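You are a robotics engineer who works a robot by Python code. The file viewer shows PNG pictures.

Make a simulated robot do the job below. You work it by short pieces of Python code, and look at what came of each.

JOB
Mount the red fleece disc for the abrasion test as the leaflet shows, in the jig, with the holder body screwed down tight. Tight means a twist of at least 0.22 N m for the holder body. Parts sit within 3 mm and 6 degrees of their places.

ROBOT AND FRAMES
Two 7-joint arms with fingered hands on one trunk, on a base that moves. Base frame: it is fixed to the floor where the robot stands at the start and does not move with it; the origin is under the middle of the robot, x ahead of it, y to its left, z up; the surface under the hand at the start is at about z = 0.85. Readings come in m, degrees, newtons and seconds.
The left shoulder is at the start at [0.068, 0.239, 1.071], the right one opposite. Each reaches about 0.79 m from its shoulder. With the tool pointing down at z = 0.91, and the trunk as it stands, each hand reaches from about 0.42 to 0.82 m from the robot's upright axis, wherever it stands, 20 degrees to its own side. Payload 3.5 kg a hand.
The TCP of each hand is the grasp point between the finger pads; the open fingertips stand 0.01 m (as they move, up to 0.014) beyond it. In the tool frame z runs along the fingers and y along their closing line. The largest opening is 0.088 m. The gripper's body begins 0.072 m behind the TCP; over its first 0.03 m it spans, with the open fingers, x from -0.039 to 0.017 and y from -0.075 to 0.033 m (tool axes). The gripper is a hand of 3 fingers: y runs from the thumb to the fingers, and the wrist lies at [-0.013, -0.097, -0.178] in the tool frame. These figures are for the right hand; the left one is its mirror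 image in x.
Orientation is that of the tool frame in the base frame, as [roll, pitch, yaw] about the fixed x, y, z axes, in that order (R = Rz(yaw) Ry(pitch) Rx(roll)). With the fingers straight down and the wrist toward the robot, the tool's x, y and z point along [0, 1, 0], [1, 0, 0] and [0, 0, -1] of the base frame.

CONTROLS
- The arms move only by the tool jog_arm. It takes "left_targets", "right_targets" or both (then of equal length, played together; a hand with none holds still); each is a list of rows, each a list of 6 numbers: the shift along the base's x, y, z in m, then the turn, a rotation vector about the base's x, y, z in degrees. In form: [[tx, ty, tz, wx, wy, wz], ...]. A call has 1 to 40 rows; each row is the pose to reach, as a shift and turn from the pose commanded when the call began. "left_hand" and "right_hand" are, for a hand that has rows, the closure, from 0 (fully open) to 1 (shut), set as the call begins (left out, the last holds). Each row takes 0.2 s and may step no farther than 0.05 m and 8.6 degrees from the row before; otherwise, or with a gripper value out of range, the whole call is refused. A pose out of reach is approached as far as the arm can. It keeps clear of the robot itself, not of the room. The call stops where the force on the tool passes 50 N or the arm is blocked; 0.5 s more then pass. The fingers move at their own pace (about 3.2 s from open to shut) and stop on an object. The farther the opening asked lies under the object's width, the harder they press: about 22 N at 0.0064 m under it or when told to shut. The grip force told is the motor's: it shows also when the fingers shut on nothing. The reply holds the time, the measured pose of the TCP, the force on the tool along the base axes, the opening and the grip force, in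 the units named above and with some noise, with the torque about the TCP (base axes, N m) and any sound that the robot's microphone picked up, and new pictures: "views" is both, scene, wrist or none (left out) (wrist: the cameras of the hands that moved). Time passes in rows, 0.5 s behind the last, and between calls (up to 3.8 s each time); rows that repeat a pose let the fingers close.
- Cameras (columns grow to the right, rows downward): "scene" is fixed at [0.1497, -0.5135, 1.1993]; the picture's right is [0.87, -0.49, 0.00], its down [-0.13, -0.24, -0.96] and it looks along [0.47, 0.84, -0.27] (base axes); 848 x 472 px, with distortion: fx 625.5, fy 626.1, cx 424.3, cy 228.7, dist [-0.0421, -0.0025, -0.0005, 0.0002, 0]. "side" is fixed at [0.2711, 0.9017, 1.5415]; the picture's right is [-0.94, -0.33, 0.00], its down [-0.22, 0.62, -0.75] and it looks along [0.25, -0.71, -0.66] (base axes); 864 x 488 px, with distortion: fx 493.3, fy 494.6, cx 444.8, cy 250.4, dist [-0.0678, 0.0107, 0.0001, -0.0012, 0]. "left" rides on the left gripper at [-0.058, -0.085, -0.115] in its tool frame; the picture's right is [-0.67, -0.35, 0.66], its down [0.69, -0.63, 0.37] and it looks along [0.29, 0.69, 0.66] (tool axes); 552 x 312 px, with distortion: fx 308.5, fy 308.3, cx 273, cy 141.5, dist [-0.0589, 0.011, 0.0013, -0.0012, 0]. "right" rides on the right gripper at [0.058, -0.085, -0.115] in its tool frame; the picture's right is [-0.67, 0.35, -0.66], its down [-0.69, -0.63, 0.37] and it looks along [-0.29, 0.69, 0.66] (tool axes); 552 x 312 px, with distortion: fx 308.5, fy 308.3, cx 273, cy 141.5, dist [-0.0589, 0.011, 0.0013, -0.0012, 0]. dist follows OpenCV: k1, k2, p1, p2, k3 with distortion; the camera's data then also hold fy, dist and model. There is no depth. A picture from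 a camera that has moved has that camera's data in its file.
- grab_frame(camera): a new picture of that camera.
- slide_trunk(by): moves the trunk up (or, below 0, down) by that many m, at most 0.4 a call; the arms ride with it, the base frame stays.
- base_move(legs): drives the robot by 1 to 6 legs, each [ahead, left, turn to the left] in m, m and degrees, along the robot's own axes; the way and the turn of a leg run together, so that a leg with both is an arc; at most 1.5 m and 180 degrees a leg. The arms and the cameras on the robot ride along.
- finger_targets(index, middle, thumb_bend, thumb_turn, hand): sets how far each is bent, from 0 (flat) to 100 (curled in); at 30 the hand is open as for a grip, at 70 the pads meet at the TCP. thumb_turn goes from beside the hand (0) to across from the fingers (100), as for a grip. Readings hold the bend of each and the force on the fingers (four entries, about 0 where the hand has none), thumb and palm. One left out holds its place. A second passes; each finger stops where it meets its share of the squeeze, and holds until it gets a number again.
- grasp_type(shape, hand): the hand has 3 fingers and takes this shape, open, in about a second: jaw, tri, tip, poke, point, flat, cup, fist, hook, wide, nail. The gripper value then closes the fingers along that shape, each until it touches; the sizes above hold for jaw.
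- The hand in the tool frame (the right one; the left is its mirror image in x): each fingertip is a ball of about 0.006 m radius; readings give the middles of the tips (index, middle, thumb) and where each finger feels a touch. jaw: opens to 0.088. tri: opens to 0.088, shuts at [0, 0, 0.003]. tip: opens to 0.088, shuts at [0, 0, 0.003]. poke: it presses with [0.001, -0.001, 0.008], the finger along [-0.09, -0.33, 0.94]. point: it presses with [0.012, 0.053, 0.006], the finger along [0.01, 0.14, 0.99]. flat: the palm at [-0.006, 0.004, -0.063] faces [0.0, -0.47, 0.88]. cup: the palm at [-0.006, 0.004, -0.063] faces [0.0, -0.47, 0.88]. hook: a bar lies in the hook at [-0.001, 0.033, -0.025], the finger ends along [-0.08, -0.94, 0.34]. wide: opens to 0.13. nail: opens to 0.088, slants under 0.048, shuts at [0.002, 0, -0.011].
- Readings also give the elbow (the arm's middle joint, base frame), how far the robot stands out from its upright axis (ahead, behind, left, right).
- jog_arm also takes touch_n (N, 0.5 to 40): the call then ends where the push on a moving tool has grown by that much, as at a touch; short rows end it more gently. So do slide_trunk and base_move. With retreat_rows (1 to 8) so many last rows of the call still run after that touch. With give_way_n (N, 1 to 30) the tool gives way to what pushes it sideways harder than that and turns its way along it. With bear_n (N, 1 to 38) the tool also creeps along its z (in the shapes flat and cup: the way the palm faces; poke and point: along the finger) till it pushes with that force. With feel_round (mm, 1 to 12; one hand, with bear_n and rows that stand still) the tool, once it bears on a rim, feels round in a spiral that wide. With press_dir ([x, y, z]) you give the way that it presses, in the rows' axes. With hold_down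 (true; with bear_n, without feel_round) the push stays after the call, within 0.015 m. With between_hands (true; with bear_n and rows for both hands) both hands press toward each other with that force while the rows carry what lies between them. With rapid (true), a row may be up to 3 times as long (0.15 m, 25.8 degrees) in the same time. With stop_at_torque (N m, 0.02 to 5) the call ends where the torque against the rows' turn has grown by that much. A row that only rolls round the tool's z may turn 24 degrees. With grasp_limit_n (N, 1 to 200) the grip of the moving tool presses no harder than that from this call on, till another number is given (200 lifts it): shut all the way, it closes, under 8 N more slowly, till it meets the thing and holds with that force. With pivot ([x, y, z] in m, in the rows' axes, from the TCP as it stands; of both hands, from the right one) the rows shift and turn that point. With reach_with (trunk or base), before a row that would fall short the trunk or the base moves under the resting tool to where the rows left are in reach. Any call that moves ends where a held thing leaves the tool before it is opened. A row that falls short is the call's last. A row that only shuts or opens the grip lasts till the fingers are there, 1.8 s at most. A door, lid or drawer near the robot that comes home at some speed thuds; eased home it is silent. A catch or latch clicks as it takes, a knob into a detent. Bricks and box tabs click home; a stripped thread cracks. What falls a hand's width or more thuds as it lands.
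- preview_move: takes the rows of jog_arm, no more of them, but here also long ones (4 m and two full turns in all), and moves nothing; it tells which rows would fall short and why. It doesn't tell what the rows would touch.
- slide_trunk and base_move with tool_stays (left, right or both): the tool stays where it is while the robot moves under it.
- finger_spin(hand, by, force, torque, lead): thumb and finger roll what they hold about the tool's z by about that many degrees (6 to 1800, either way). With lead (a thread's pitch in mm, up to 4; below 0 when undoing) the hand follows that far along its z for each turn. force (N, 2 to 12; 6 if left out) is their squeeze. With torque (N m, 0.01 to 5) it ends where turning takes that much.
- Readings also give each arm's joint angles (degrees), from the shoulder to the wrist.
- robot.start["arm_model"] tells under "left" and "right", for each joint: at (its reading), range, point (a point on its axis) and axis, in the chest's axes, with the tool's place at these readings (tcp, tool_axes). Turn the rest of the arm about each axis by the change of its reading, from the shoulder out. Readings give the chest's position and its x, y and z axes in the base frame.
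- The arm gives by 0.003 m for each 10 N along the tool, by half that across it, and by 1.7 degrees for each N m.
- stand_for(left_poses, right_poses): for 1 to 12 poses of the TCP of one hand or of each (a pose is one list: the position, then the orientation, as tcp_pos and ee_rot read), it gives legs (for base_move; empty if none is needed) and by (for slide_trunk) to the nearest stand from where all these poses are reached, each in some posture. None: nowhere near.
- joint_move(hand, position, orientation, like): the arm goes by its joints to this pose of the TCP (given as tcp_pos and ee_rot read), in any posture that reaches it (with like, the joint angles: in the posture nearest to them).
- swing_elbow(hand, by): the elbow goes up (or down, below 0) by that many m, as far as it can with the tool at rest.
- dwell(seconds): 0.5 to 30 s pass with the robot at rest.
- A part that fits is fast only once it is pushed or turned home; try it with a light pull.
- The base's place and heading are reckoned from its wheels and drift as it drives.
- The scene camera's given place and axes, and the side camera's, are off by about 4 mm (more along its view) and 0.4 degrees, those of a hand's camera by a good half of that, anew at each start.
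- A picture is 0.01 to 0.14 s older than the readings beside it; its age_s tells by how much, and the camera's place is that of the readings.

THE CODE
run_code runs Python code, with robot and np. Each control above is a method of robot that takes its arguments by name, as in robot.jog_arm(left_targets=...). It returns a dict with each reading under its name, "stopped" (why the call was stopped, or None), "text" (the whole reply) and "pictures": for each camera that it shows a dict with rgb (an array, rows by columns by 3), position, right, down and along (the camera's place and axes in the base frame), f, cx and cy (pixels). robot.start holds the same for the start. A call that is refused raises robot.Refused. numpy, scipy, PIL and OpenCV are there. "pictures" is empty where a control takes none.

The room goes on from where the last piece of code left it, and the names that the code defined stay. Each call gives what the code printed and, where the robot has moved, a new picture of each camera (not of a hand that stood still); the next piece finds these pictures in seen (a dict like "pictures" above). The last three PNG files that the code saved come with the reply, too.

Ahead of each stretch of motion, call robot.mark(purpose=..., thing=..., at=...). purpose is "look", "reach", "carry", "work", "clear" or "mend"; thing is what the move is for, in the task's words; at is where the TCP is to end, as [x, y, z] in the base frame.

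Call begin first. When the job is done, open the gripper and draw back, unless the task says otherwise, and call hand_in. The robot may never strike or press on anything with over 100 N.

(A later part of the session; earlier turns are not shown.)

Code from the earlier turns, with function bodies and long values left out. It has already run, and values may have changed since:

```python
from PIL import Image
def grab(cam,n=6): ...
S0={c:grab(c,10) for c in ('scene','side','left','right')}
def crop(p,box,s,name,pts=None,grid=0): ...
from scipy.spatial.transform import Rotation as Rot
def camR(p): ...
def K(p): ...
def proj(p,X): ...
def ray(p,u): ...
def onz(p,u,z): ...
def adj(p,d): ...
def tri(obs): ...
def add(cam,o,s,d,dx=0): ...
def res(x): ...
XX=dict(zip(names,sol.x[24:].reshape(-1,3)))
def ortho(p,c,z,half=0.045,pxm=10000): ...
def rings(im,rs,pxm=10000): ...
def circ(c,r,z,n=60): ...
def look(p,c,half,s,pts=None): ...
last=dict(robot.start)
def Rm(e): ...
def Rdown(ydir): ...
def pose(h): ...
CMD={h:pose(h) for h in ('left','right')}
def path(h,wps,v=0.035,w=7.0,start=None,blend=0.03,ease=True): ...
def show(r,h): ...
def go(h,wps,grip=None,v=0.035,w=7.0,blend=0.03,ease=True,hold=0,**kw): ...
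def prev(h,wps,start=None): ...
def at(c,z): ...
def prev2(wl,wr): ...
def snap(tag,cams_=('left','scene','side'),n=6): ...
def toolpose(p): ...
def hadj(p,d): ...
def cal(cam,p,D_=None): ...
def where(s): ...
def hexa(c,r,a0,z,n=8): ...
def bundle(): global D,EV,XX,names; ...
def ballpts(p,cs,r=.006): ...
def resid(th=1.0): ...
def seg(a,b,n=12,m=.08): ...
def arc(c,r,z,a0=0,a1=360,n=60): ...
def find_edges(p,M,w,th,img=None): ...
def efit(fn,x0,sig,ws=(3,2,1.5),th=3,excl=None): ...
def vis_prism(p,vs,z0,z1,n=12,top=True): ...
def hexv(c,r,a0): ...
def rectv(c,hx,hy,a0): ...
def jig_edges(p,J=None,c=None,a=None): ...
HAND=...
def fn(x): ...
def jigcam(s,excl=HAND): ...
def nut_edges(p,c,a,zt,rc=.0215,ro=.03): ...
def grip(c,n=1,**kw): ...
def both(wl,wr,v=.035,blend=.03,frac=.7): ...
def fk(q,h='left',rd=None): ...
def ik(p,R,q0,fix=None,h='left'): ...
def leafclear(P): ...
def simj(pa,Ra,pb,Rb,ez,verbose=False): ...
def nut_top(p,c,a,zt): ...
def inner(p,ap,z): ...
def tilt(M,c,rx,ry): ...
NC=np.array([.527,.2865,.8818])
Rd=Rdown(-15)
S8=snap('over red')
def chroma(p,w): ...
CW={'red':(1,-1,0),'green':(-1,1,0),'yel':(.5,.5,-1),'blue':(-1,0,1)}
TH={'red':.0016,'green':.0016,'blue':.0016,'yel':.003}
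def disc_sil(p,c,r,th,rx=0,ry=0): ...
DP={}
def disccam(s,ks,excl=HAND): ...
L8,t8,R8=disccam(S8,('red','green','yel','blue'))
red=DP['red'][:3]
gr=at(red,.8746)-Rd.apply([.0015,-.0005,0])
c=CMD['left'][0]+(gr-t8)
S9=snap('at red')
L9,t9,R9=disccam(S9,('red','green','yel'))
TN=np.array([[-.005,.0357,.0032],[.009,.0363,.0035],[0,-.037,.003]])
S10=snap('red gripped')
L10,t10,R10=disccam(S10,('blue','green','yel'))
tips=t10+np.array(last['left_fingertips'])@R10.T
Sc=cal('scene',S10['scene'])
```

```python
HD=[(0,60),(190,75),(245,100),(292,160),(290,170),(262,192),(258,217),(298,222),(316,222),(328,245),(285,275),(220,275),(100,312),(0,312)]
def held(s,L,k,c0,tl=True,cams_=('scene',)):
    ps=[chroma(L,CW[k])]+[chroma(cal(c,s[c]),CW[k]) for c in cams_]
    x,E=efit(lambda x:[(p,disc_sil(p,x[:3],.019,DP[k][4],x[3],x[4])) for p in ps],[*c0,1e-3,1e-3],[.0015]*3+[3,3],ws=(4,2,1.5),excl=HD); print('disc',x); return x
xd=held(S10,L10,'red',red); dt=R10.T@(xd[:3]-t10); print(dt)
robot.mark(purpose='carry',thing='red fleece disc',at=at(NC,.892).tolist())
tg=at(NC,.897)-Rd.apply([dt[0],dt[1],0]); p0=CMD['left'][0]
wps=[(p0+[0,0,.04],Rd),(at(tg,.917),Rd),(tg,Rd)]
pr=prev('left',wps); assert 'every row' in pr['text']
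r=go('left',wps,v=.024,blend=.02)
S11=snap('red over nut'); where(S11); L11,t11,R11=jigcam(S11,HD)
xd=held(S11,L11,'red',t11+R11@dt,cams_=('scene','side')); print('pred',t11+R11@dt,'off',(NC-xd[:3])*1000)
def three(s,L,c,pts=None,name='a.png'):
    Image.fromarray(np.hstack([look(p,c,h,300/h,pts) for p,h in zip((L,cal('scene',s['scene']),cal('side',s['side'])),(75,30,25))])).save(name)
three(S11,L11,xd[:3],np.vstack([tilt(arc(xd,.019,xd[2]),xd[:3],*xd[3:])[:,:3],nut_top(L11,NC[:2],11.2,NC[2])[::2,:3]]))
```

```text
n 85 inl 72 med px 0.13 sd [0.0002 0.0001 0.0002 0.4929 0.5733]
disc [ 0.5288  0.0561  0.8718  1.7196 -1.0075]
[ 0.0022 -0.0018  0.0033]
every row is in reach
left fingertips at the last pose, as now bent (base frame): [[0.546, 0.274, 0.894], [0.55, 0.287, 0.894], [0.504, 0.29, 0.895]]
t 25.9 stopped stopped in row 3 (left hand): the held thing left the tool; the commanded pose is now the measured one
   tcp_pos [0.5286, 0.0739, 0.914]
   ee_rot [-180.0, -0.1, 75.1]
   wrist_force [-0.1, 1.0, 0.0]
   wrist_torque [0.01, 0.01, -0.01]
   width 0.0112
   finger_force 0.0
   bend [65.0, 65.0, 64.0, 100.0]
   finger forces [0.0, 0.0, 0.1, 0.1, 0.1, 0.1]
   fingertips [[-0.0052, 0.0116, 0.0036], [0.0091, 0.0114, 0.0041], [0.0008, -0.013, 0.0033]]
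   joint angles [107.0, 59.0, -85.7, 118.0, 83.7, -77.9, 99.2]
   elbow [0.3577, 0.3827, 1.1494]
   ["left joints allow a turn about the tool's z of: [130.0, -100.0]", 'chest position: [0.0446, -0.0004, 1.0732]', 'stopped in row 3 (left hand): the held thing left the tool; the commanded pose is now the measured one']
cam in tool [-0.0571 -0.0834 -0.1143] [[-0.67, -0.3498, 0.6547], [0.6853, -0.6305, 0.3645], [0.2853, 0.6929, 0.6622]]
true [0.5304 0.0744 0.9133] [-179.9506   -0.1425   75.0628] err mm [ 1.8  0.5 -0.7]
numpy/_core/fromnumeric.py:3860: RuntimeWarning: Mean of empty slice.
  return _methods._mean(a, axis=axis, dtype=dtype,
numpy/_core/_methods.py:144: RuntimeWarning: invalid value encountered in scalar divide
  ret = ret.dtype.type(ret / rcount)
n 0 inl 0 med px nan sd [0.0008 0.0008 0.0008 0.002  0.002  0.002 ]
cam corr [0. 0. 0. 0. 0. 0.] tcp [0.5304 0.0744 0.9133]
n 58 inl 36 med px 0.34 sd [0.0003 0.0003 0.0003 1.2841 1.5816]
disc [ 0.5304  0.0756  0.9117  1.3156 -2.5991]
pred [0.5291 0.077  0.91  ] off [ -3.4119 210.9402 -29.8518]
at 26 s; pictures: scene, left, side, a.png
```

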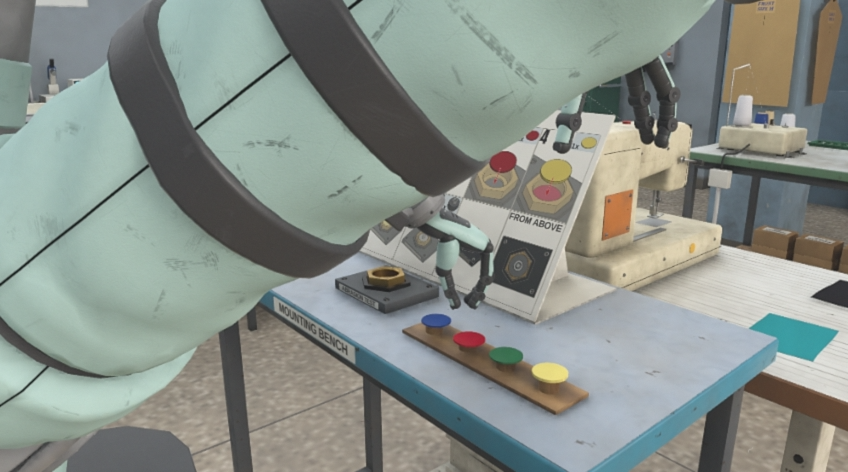

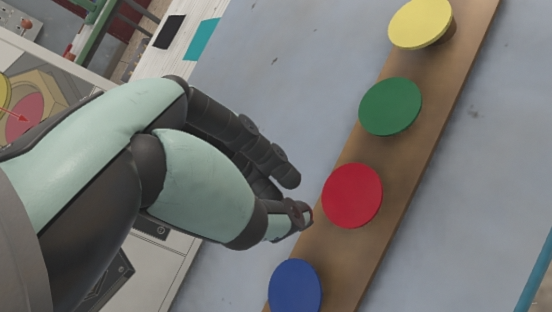

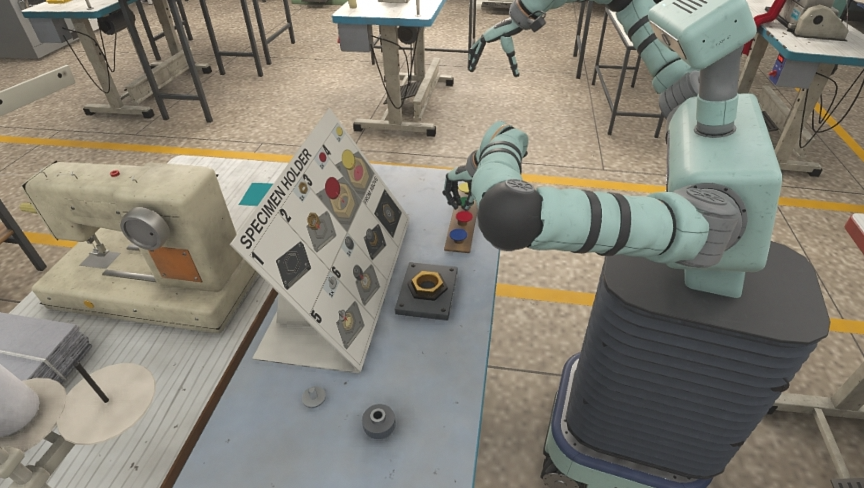

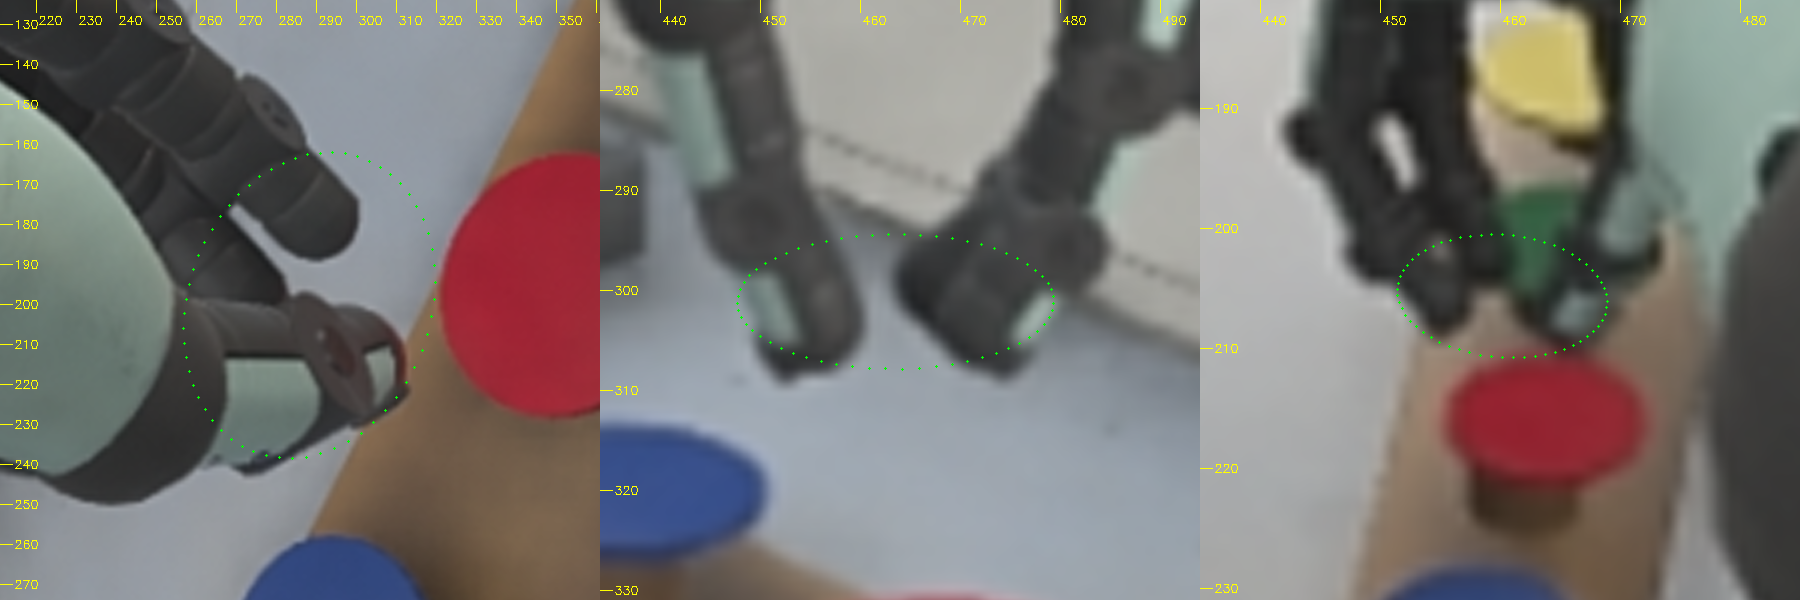

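```python
HC=[(0,60),(190,75),(250,110),(302,172),(315,205),(314,228),(240,255),(100,312),(0,312)]
L11,t11,R11=disccam(S11,('blue','green','yel'),HC)
def free_disc(s,L,k,c0,excl):
    ps=[chroma(L,CW[k])]+[chroma(cal(c,s[c]),CW[k]) for c in ('scene','side')]
    x,E=efit(lambda x:[(p,disc_sil(p,x[:3],.019,DP[k][4],x[3],x[4])) for p in ps],[*c0,1e-3,1e-3],[.003,.003,.001,3,3],ws=(6,3,1.5),excl=excl); print('disc',x); return x
xr=free_disc(S11,L11,'red',red+[-.003,.002,0],HC)
three(S11,L11,xr[:3],circ(xr,.019,xr[2]))
```

```text
n 167 inl 148 med px 0.19 sd [0.0003 0.0003 0.0002 0.0013 0.0017 0.001 ]
cam corr [-1.  -1.5  0.9 -2.3  0.7 -2.1] tcp [0.5294 0.0725 0.9141]
n 216 inl 208 med px 0.17 sd [0.0001 0.0001 0.0001 0.3721 0.3447]
disc [ 0.5274  0.0566  0.8717  0.9081 -0.1747]
at 26 s; pictures: a.png
```

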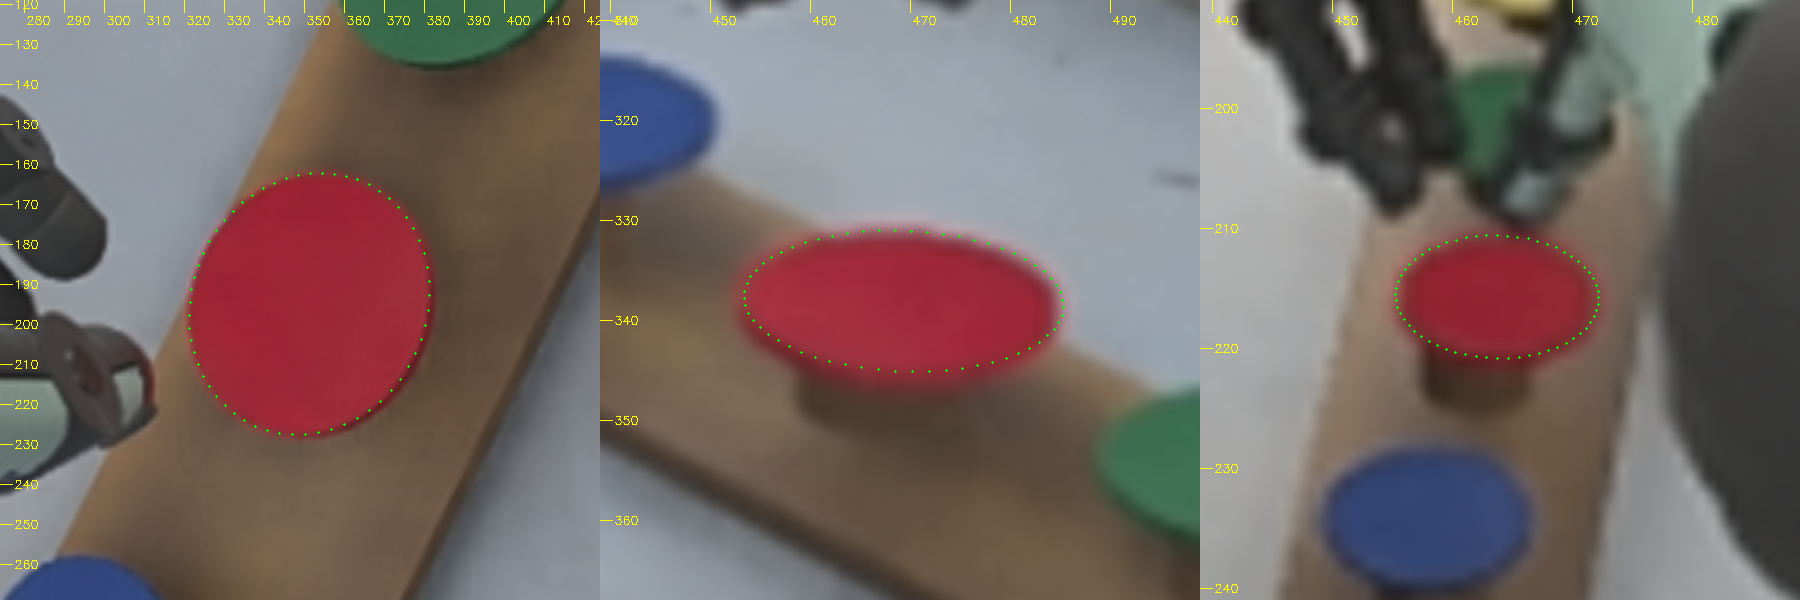

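```python
red=xr[:3].copy(); DP['red'][:3]=red
CMD['left']=(t11.copy(),Rot.from_matrix(R11))
gr=at(red,.8729)-Rd.apply([.002,-.0012,0])
robot.mark(purpose='mend',thing='red fleece disc',at=gr.tolist())
r=go('left',[(at(gr,.893),Rd),(gr,Rd)],grip=.42,v=.0048,blend=.006)
S12=snap('at red 2'); where(S12); L12,t12,R12=disccam(S12,('red','green','yel','blue')); print((gr-t12)*1000)
```

```text
t 29.0 stopped None
   tcp_pos [0.5268, 0.0552, 0.8729]
   ee_rot [179.9, -0.2, 75.1]
   wrist_force [0.3, 0.5, 0.3]
   wrist_torque [0.01, 0.0, 0.01]
   width 0.0534
   finger_force 0.1
   bend [47.0, 46.0, 45.0, 99.0]
   finger forces [0.0, 0.1, 0.0, 0.0, 0.1, 0.0]
   fingertips [[-0.0054, 0.0313, 0.0046], [0.0089, 0.0318, 0.0042], [0.0001, -0.0336, 0.0031]]
   joint angles [103.0, 53.7, -87.5, 116.5, 76.9, -78.0, 103.8]
   elbow [0.3749, 0.3629, 1.1233]
   ["left joints allow a turn about the tool's z of: [140.0, -90.0]", 'chest position: [0.0444, -0.0005, 1.0732]']
cam in tool [-0.0572 -0.0855 -0.1156] [[-0.6697, -0.3535, 0.6531], [0.6864, -0.6302, 0.3628], [0.2833, 0.6913, 0.6647]]
true [0.5262 0.056  0.8732] [-179.8563   -0.2039   74.9394] err mm [-1.8  1.7  0.3]
n 166 inl 137 med px 0.24 sd [0.0002 0.0003 0.0002 0.0012 0.0017 0.0013]
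cam corr [ 0.9 -1.3  0.6 -3.4  1.6  0.7] tcp [0.5269 0.0543 0.8735]
[ 1.1171  0.0192 -0.5831]
at 29 s; pictures: scene, left, side
```

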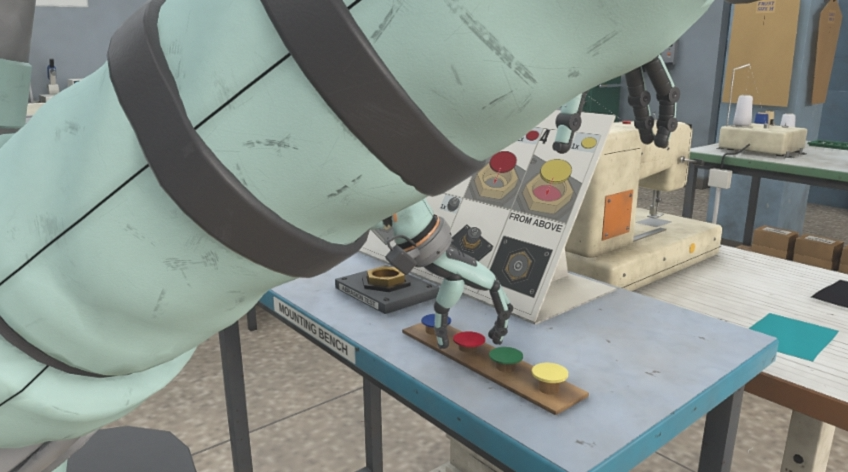

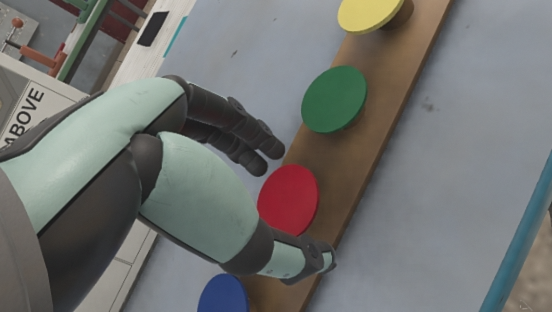

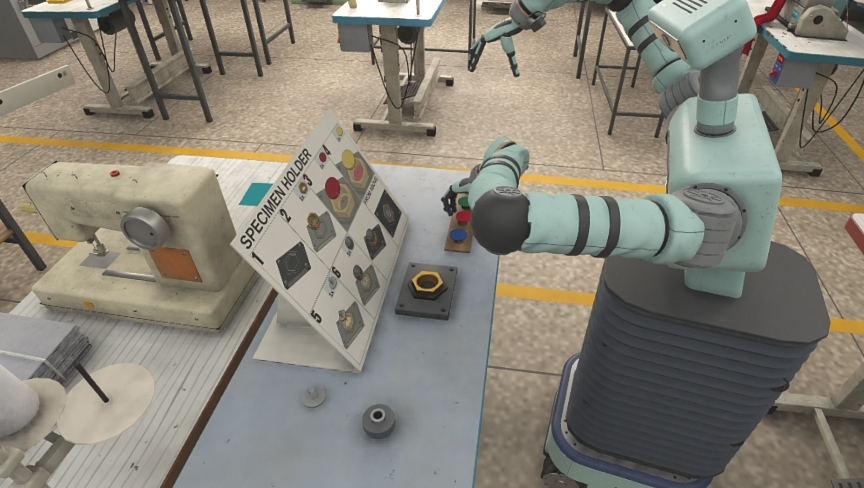

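```python
r=go('left',[(CMD['left'][0]+[.001,0,-.0005],Rd)],grip=.63,ease=False,hold=6,grasp_limit_n=2)
S13=snap('red gripped 2'); L13,t13,R13=disccam(S13,('blue','green','yel'),HD)
xd=held(S13,L13,'red',red); dt=R13.T@(xd[:3]-t13); print(dt)
tips=t13+np.array(last['left_fingertips'])@R13.T
Sc=cal('scene',S13['scene'])
Image.fromarray(np.hstack([look(Sc,t13,45,10,np.vstack([ballpts(Sc,tips),circ(red,.019,red[2])])),look(L13,t13,90,5,np.vstack([ballpts(L13,tips),circ(red,.019,red[2])]))])).save('a.png')
```

```text
t 30.8 stopped None
   tcp_pos [0.5284, 0.0547, 0.8727]
   ee_rot [179.9, -0.2, 75.2]
   wrist_force [-0.1, -0.5, -0.7]
   wrist_torque [0.02, 0.01, -0.04]
   width 0.0319
   finger_force 0.8
   bend [56.0, 54.0, 55.0, 100.0]
   finger forces [0.7, 0.6, 0.0, 0.1, 1.1, 0.1]
   fingertips [[-0.0054, 0.0218, 0.0043], [0.0093, 0.0232, 0.004], [-0.0002, -0.023, 0.002]]
   joint angles [102.9, 53.6, -87.4, 116.1, 76.7, -77.8, 103.5]
   elbow [0.374, 0.3639, 1.1219]
   ["left joints allow a turn about the tool's z of: [140.0, -90.0]", 'chest position: [0.0444, -0.0005, 1.0732]']
cam in tool [-0.0576 -0.0855 -0.1147] [[-0.6689, -0.3529, 0.6542], [0.6869, -0.6298, 0.3626], [0.284, 0.692, 0.6637]]
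n 127 inl 102 med px 0.22 sd [0.0002 0.0003 0.0002 0.0013 0.0017 0.0013]
cam corr [ 1.1 -0.6  0.4 -2.5  0.9  0.7] tcp [0.5287 0.0543 0.8724]
n 88 inl 79 med px 0.11 sd [0.0002 0.0001 0.0002 0.4544 0.4699]
disc [ 0.5297  0.0567  0.8731 -3.1296  3.538 ]
[ 0.0025  0.0003 -0.0007]
at 31 s; pictures: scene, left, side, a.png
```

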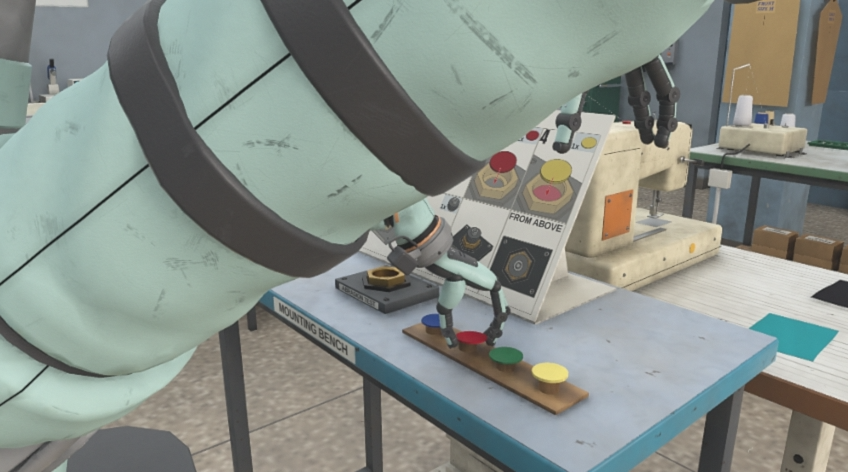

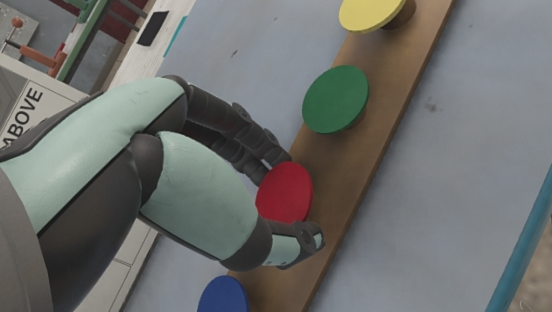

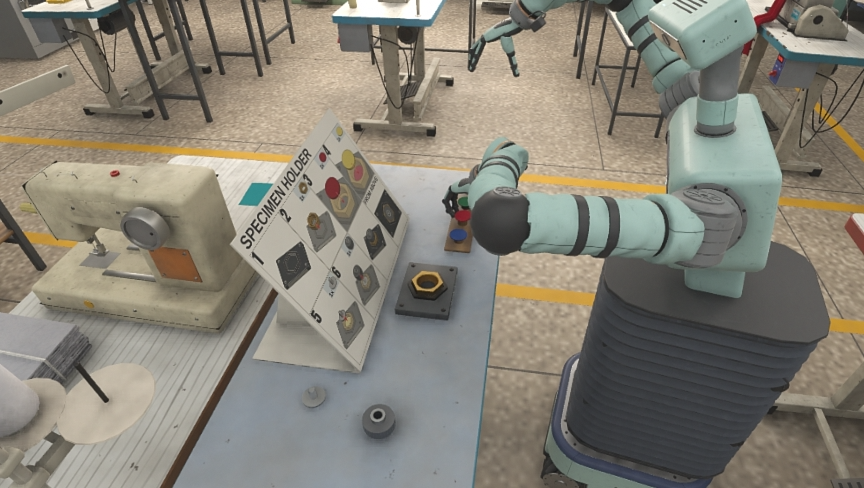

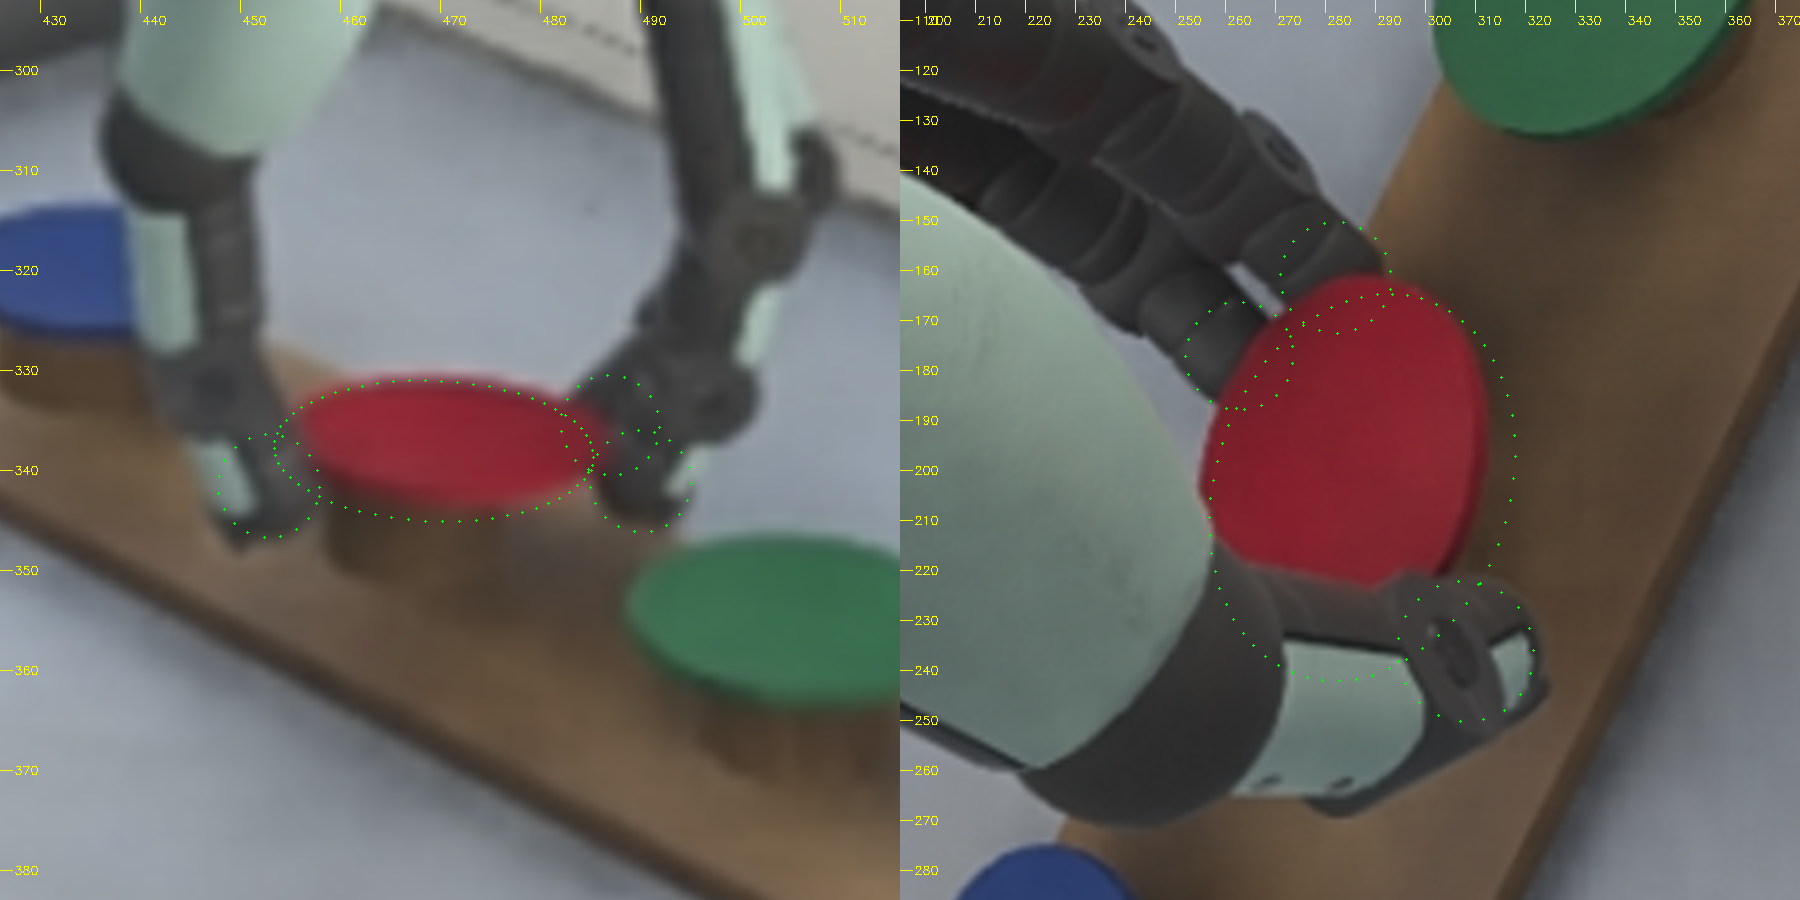

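```python
robot.mark(purpose='carry',thing='red fleece disc',at=at(NC,.892).tolist())
tg=at(NC,.897)-Rd.apply([dt[0],dt[1],0]); p0=CMD['left'][0]
wps=[(p0+[0,0,.036],Rd),(at(tg,.910),Rd),(tg,Rd)]
r=go('left',wps,v=.016,blend=.02)
S14=snap('red over nut'); where(S14)
if not r['stopped']:
    L14,t14,R14=jigcam(S14,HD)
    xd=held(S14,L14,'red',t14+R14@dt,cams_=('scene','side')); print('pred',t14+R14@dt,'off',(NC-xd[:3])*1000)
    three(S14,L14,xd[:3],np.vstack([tilt(arc(xd,.019,xd[2]),xd[:3],*xd[3:])[:,:3],nut_top(L14,NC[:2],11.2,NC[2])[::2,:3]]))
```

```text
t 35.3 stopped None
   tcp_pos [0.5262, 0.2851, 0.8967]
   ee_rot [179.9, -0.1, 75.2]
   wrist_force [0.2, 0.6, 0.0]
   wrist_torque [0.03, 0.0, 0.0]
   width 0.0306
   finger_force 0.3
   bend [55.0, 55.0, 56.0, 100.0]
   finger forces [0.7, 0.5, 0.1, 0.1, 1.1, 0.1]
   fingertips [[-0.0054, 0.0218, 0.0043], [0.0093, 0.0232, 0.004], [0.0006, -0.0248, 0.0035]]
   joint angles [93.8, 93.5, -85.1, 121.2, 84.7, -53.5, 60.1]
   elbow [0.2215, 0.5073, 1.15]
   ["left joints allow a turn about the tool's z of: [100.0, -80.0]", 'chest position: [0.0449, 0.0022, 1.0721]']
cam in tool [-0.0576 -0.0862 -0.1154] [[-0.6693, -0.3514, 0.6547], [0.6869, -0.6285, 0.3649], [0.2832, 0.6939, 0.662]]
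true [0.5252 0.2855 0.897 ] [179.9279  -0.1279  75.0071] err mm [-0.8  1.4  0. ]
n 143 inl 120 med px 0.16 sd [0.0002 0.0003 0.0002 0.0014 0.0015 0.0012]
cam corr [ 0.2 -0.5 -0.3 -0.3 -0.   1.2] tcp [0.5254 0.2851 0.8968]
n 165 inl 134 med px 0.1 sd [0.0002 0.0001 0.0001 0.4314 0.4983]
disc [ 0.5261  0.2876  0.8968 -3.2332  0.6955]
pred [0.5263 0.2875 0.8975] off [  0.8829  -1.0536 -15.001 ]
at 35 s; pictures: scene, left, side, a.png
```

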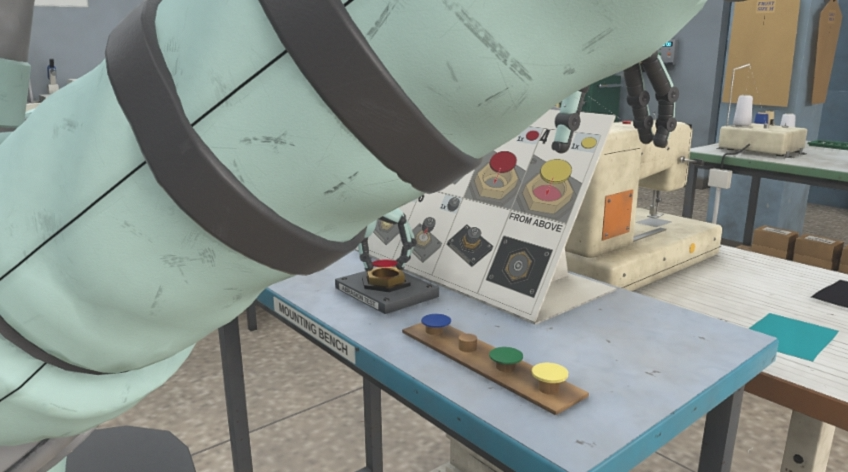

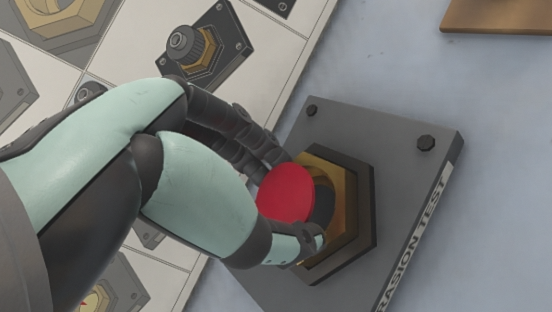

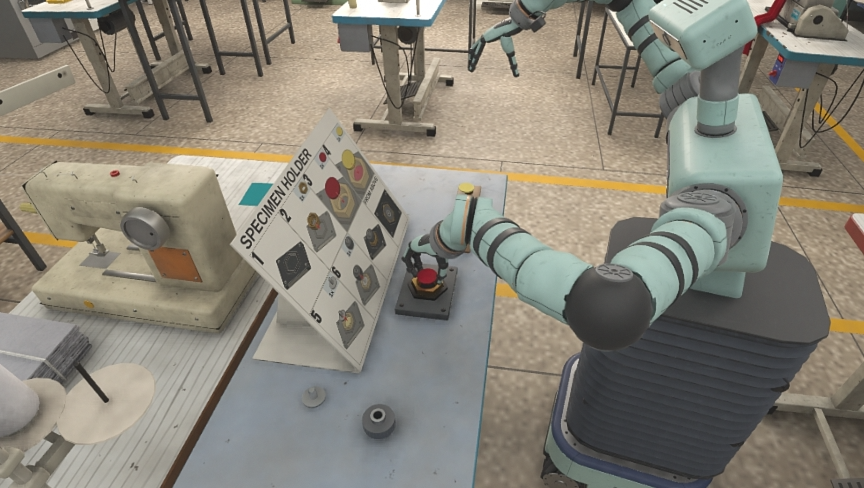

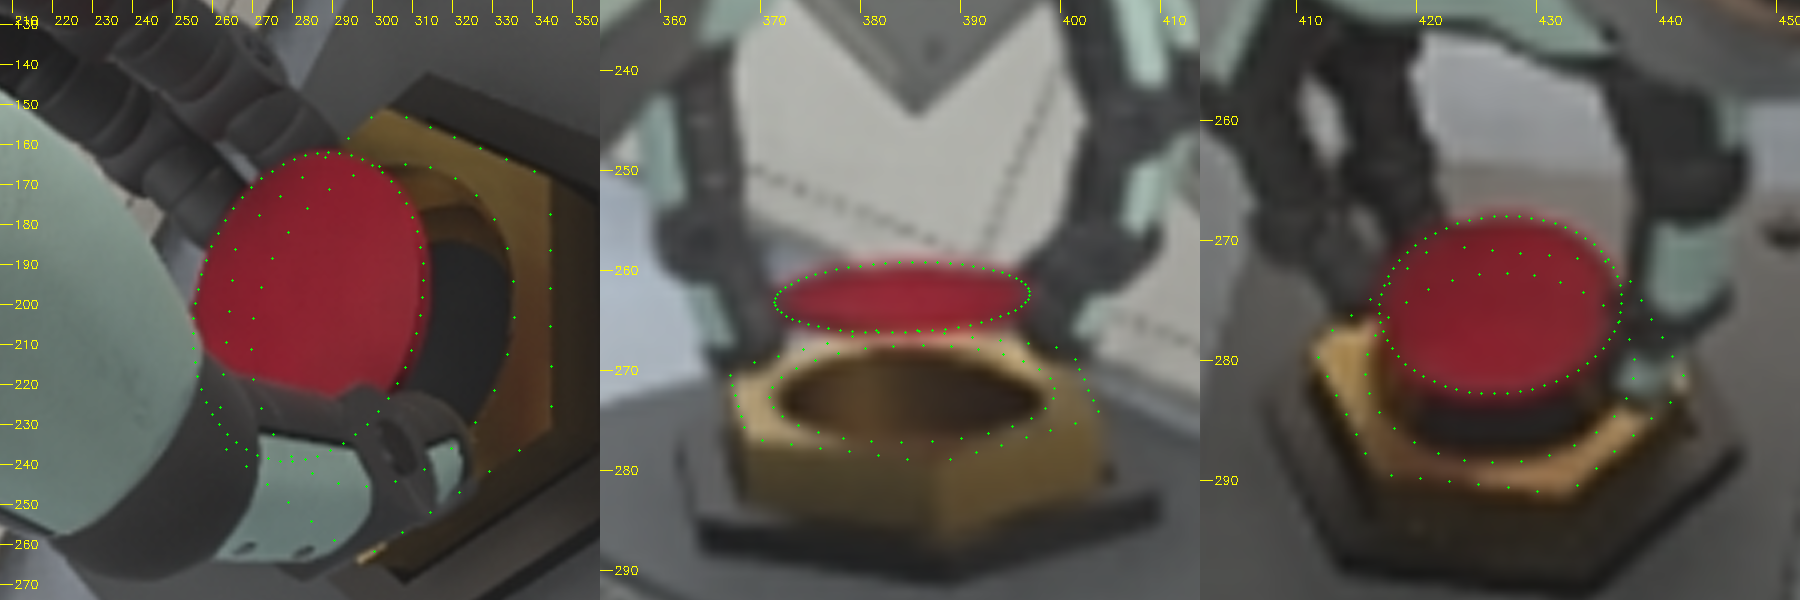

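```python
want=at(NC,.8924)-R14@np.array([.0023,-.0001,0]); dlt=want-t14; print(dlt)
r=go('left',[(CMD['left'][0]+dlt,Rd)],v=.003)
S15=snap('red at nut'); L15,t15,R15=jigcam(S15,HD); print((want-t15)*1000)
xd=held(S15,L15,'red',xd[:3]+t15-t14,cams_=('scene','side')); print('off',(NC-xd[:3])*1000)
three(S15,L15,xd[:3])
```

```text
[ 0.0011 -0.0009 -0.0044]
t 36.2 stopped None
   tcp_pos [0.5265, 0.2827, 0.8941]
   ee_rot [-180.0, -0.1, 75.1]
   wrist_force [-0.1, -0.7, 0.9]
   wrist_torque [0.01, 0.0, 0.0]
   width 0.0306
   finger_force 0.5
   bend [55.0, 55.0, 56.0, 100.0]
   finger forces [0.6, 0.6, 0.0, 0.0, 1.1, 0.0]
   fingertips [[-0.0054, 0.0218, 0.0043], [0.0093, 0.0232, 0.004], [0.0006, -0.0248, 0.0035]]
   joint angles [93.4, 93.0, -85.2, 121.0, 83.8, -53.3, 60.6]
   elbow [0.2262, 0.5072, 1.1463]
   ["left joints allow a turn about the tool's z of: [110.0, -80.0]", 'chest position: [0.0449, 0.0022, 1.0721]']
cam in tool [-0.0566 -0.0856 -0.1137] [[-0.6684, -0.3496, 0.6565], [0.6868, -0.6288, 0.3644], [0.2854, 0.6945, 0.6605]]
n 137 inl 120 med px 0.17 sd [0.0002 0.0003 0.0002 0.0014 0.0016 0.0012]
cam corr [-0.2 -0.8 -0.1 -1.2 -0.4  1.1] tcp [0.5264 0.2834 0.893 ]
[ 0.105   0.877  -0.5685]
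n 164 inl 139 med px 0.12 sd [0.0002 0.0001 0.0001 0.4357 0.5004]
disc [ 0.5273  0.2858  0.8928 -2.9356  0.8593]
off [ -0.271    0.6645 -11.004 ]
at 36 s; pictures: scene, left, side, a.png
```

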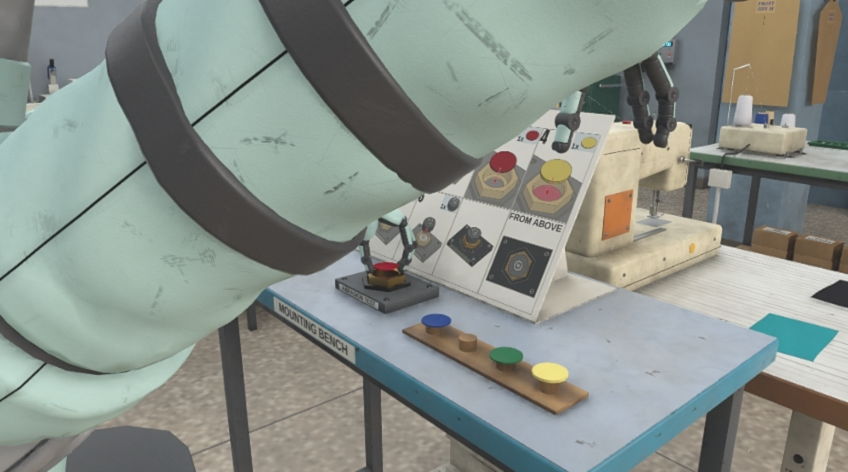

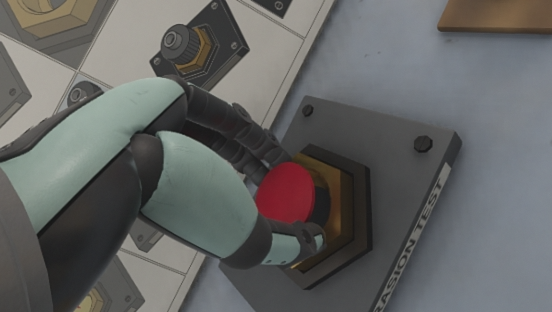

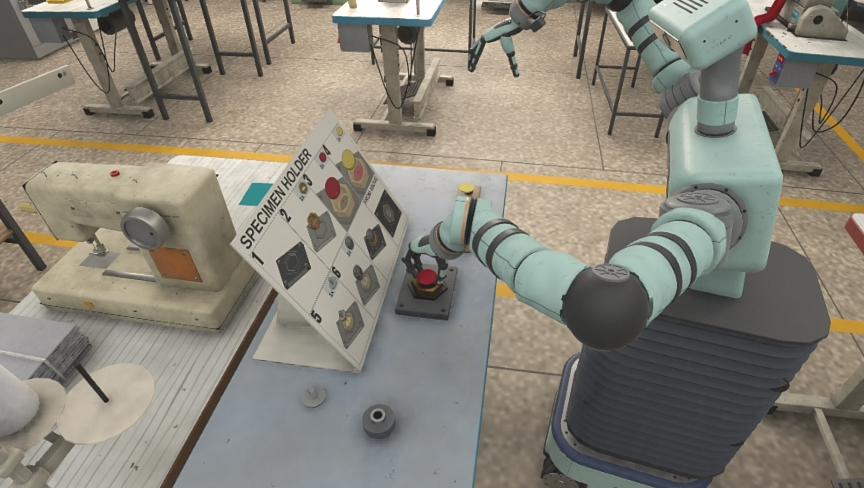

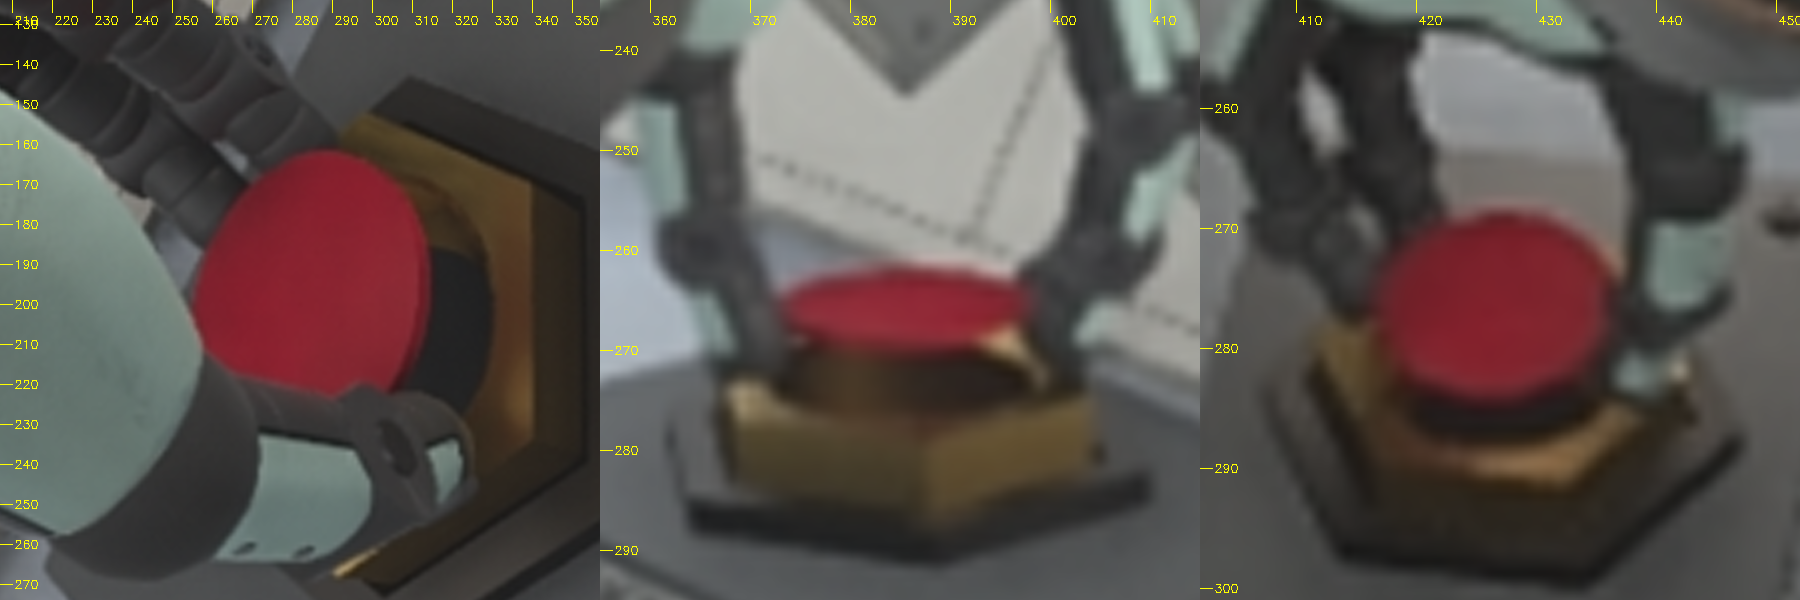

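```python
robot.mark(purpose='clear',thing='red fleece disc',at=want.tolist())
r=go('left',[(CMD['left'][0]+[0,.0006,-.0006],Rd)],grip=.42,ease=False,hold=2)
S16=snap('red released'); L16,t16,R16=jigcam(S16)
three(S16,L16,NC,circ(NC,.019,.869,40))
```

```text
t 37.8 stopped None
   tcp_pos [0.5261, 0.2832, 0.8928]
   ee_rot [179.9, -0.1, 75.2]
   wrist_force [0.2, 0.8, -0.2]
   wrist_torque [-0.01, -0.04, 0.01]
   width 0.0521
   finger_force 0.0
   bend [47.0, 47.0, 45.0, 100.0]
   finger forces [0.0, 0.1, 0.0, 0.0, 0.0, 0.0]
   fingertips [[-0.0045, 0.0304, 0.0022], [0.0085, 0.0329, 0.0029], [-0.0001, -0.0318, 0.0024]]
   joint angles [93.2, 93.0, -85.2, 120.9, 83.7, -53.0, 60.4]
   elbow [0.2228, 0.5032, 1.1485]
   ["left joints allow a turn about the tool's z of: [110.0, -80.0]", 'chest position: [0.0449, 0.0022, 1.0721]']
cam in tool [-0.0559 -0.0846 -0.1149] [[-0.6688, -0.3527, 0.6544], [0.6872, -0.6292, 0.3632], [0.2837, 0.6926, 0.6632]]
n 148 inl 117 med px 0.17 sd [0.0002 0.0003 0.0002 0.0014 0.0015 0.0012]
cam corr [-0.3 -0.5 -0.1 -1.3  0.3  1.4] tcp [0.5266 0.2845 0.8924]
at 38 s; pictures: scene, left, side, a.png
```

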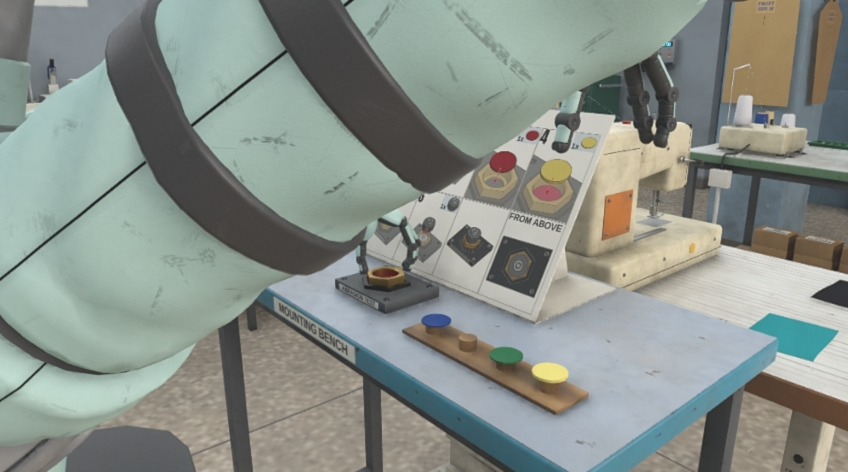

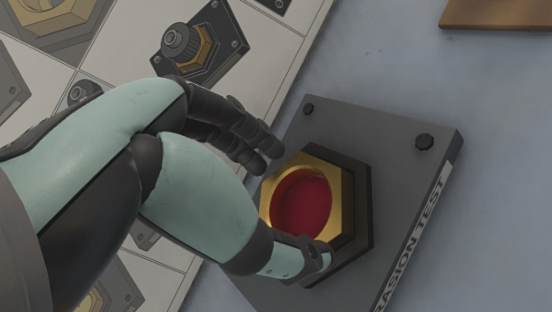

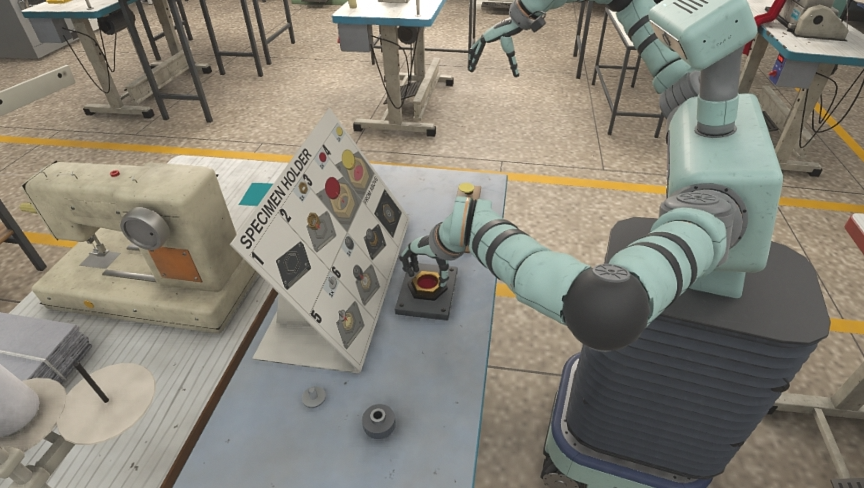

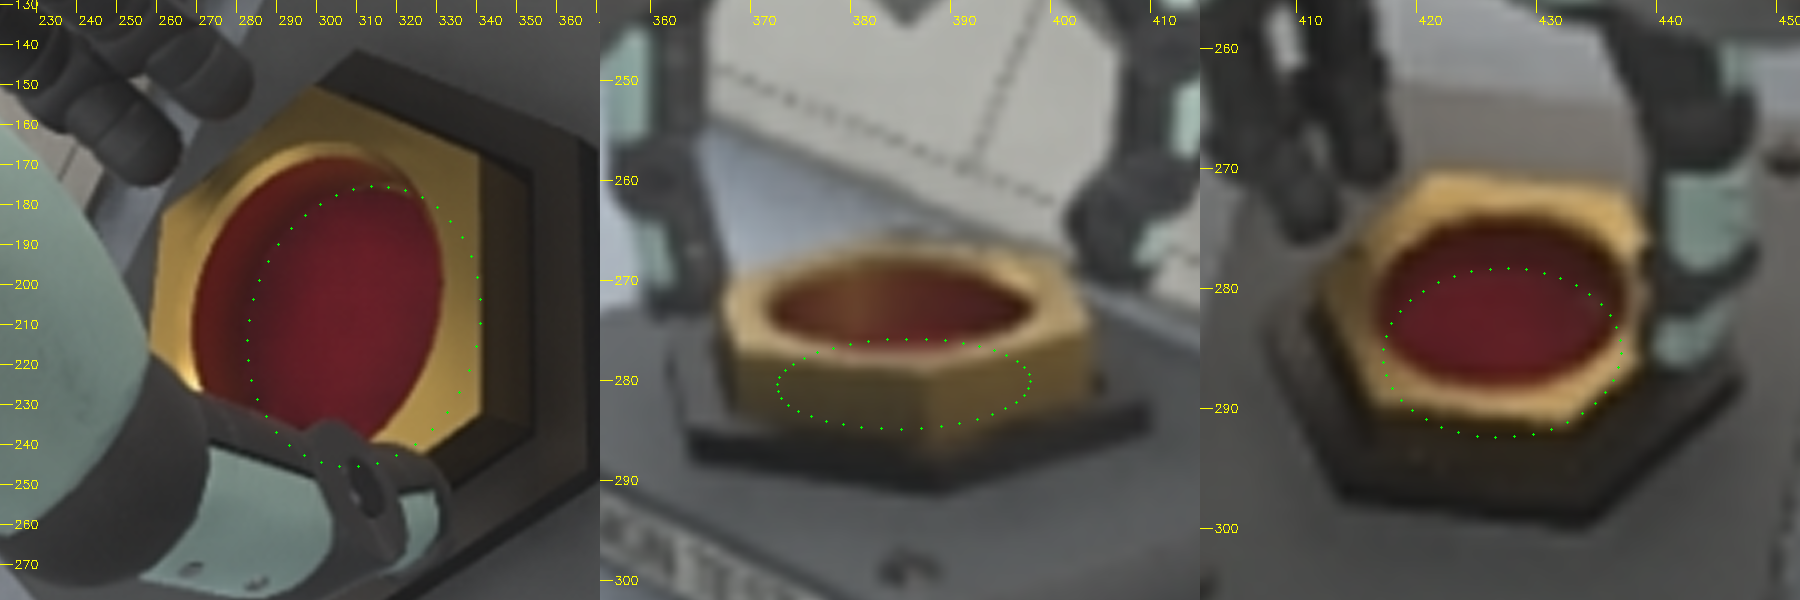

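```python
S16b={c:grab(c,20) for c in ('left','scene','side')}
def boost(p,src,g=2.5):
    q=dict(p); a=src['rgb']; q['rgb']=np.clip(np.stack([a[...,0]*2,a[...,1]*4,a[...,2]*5],-1)-40,0,255); return q
ps=[boost(L16,S16b['left']),boost(cal('scene',S16['scene']),S16b['scene']),boost(cal('side',S16['side']),S16b['side'])]
Image.fromarray(np.hstack([look(p,NC,h,300/h,circ(NC,.019,.869,24)) for p,h in zip(ps,(50,20,16))])).save('a.png')
```

```text
at 38 s; pictures: a.png
```

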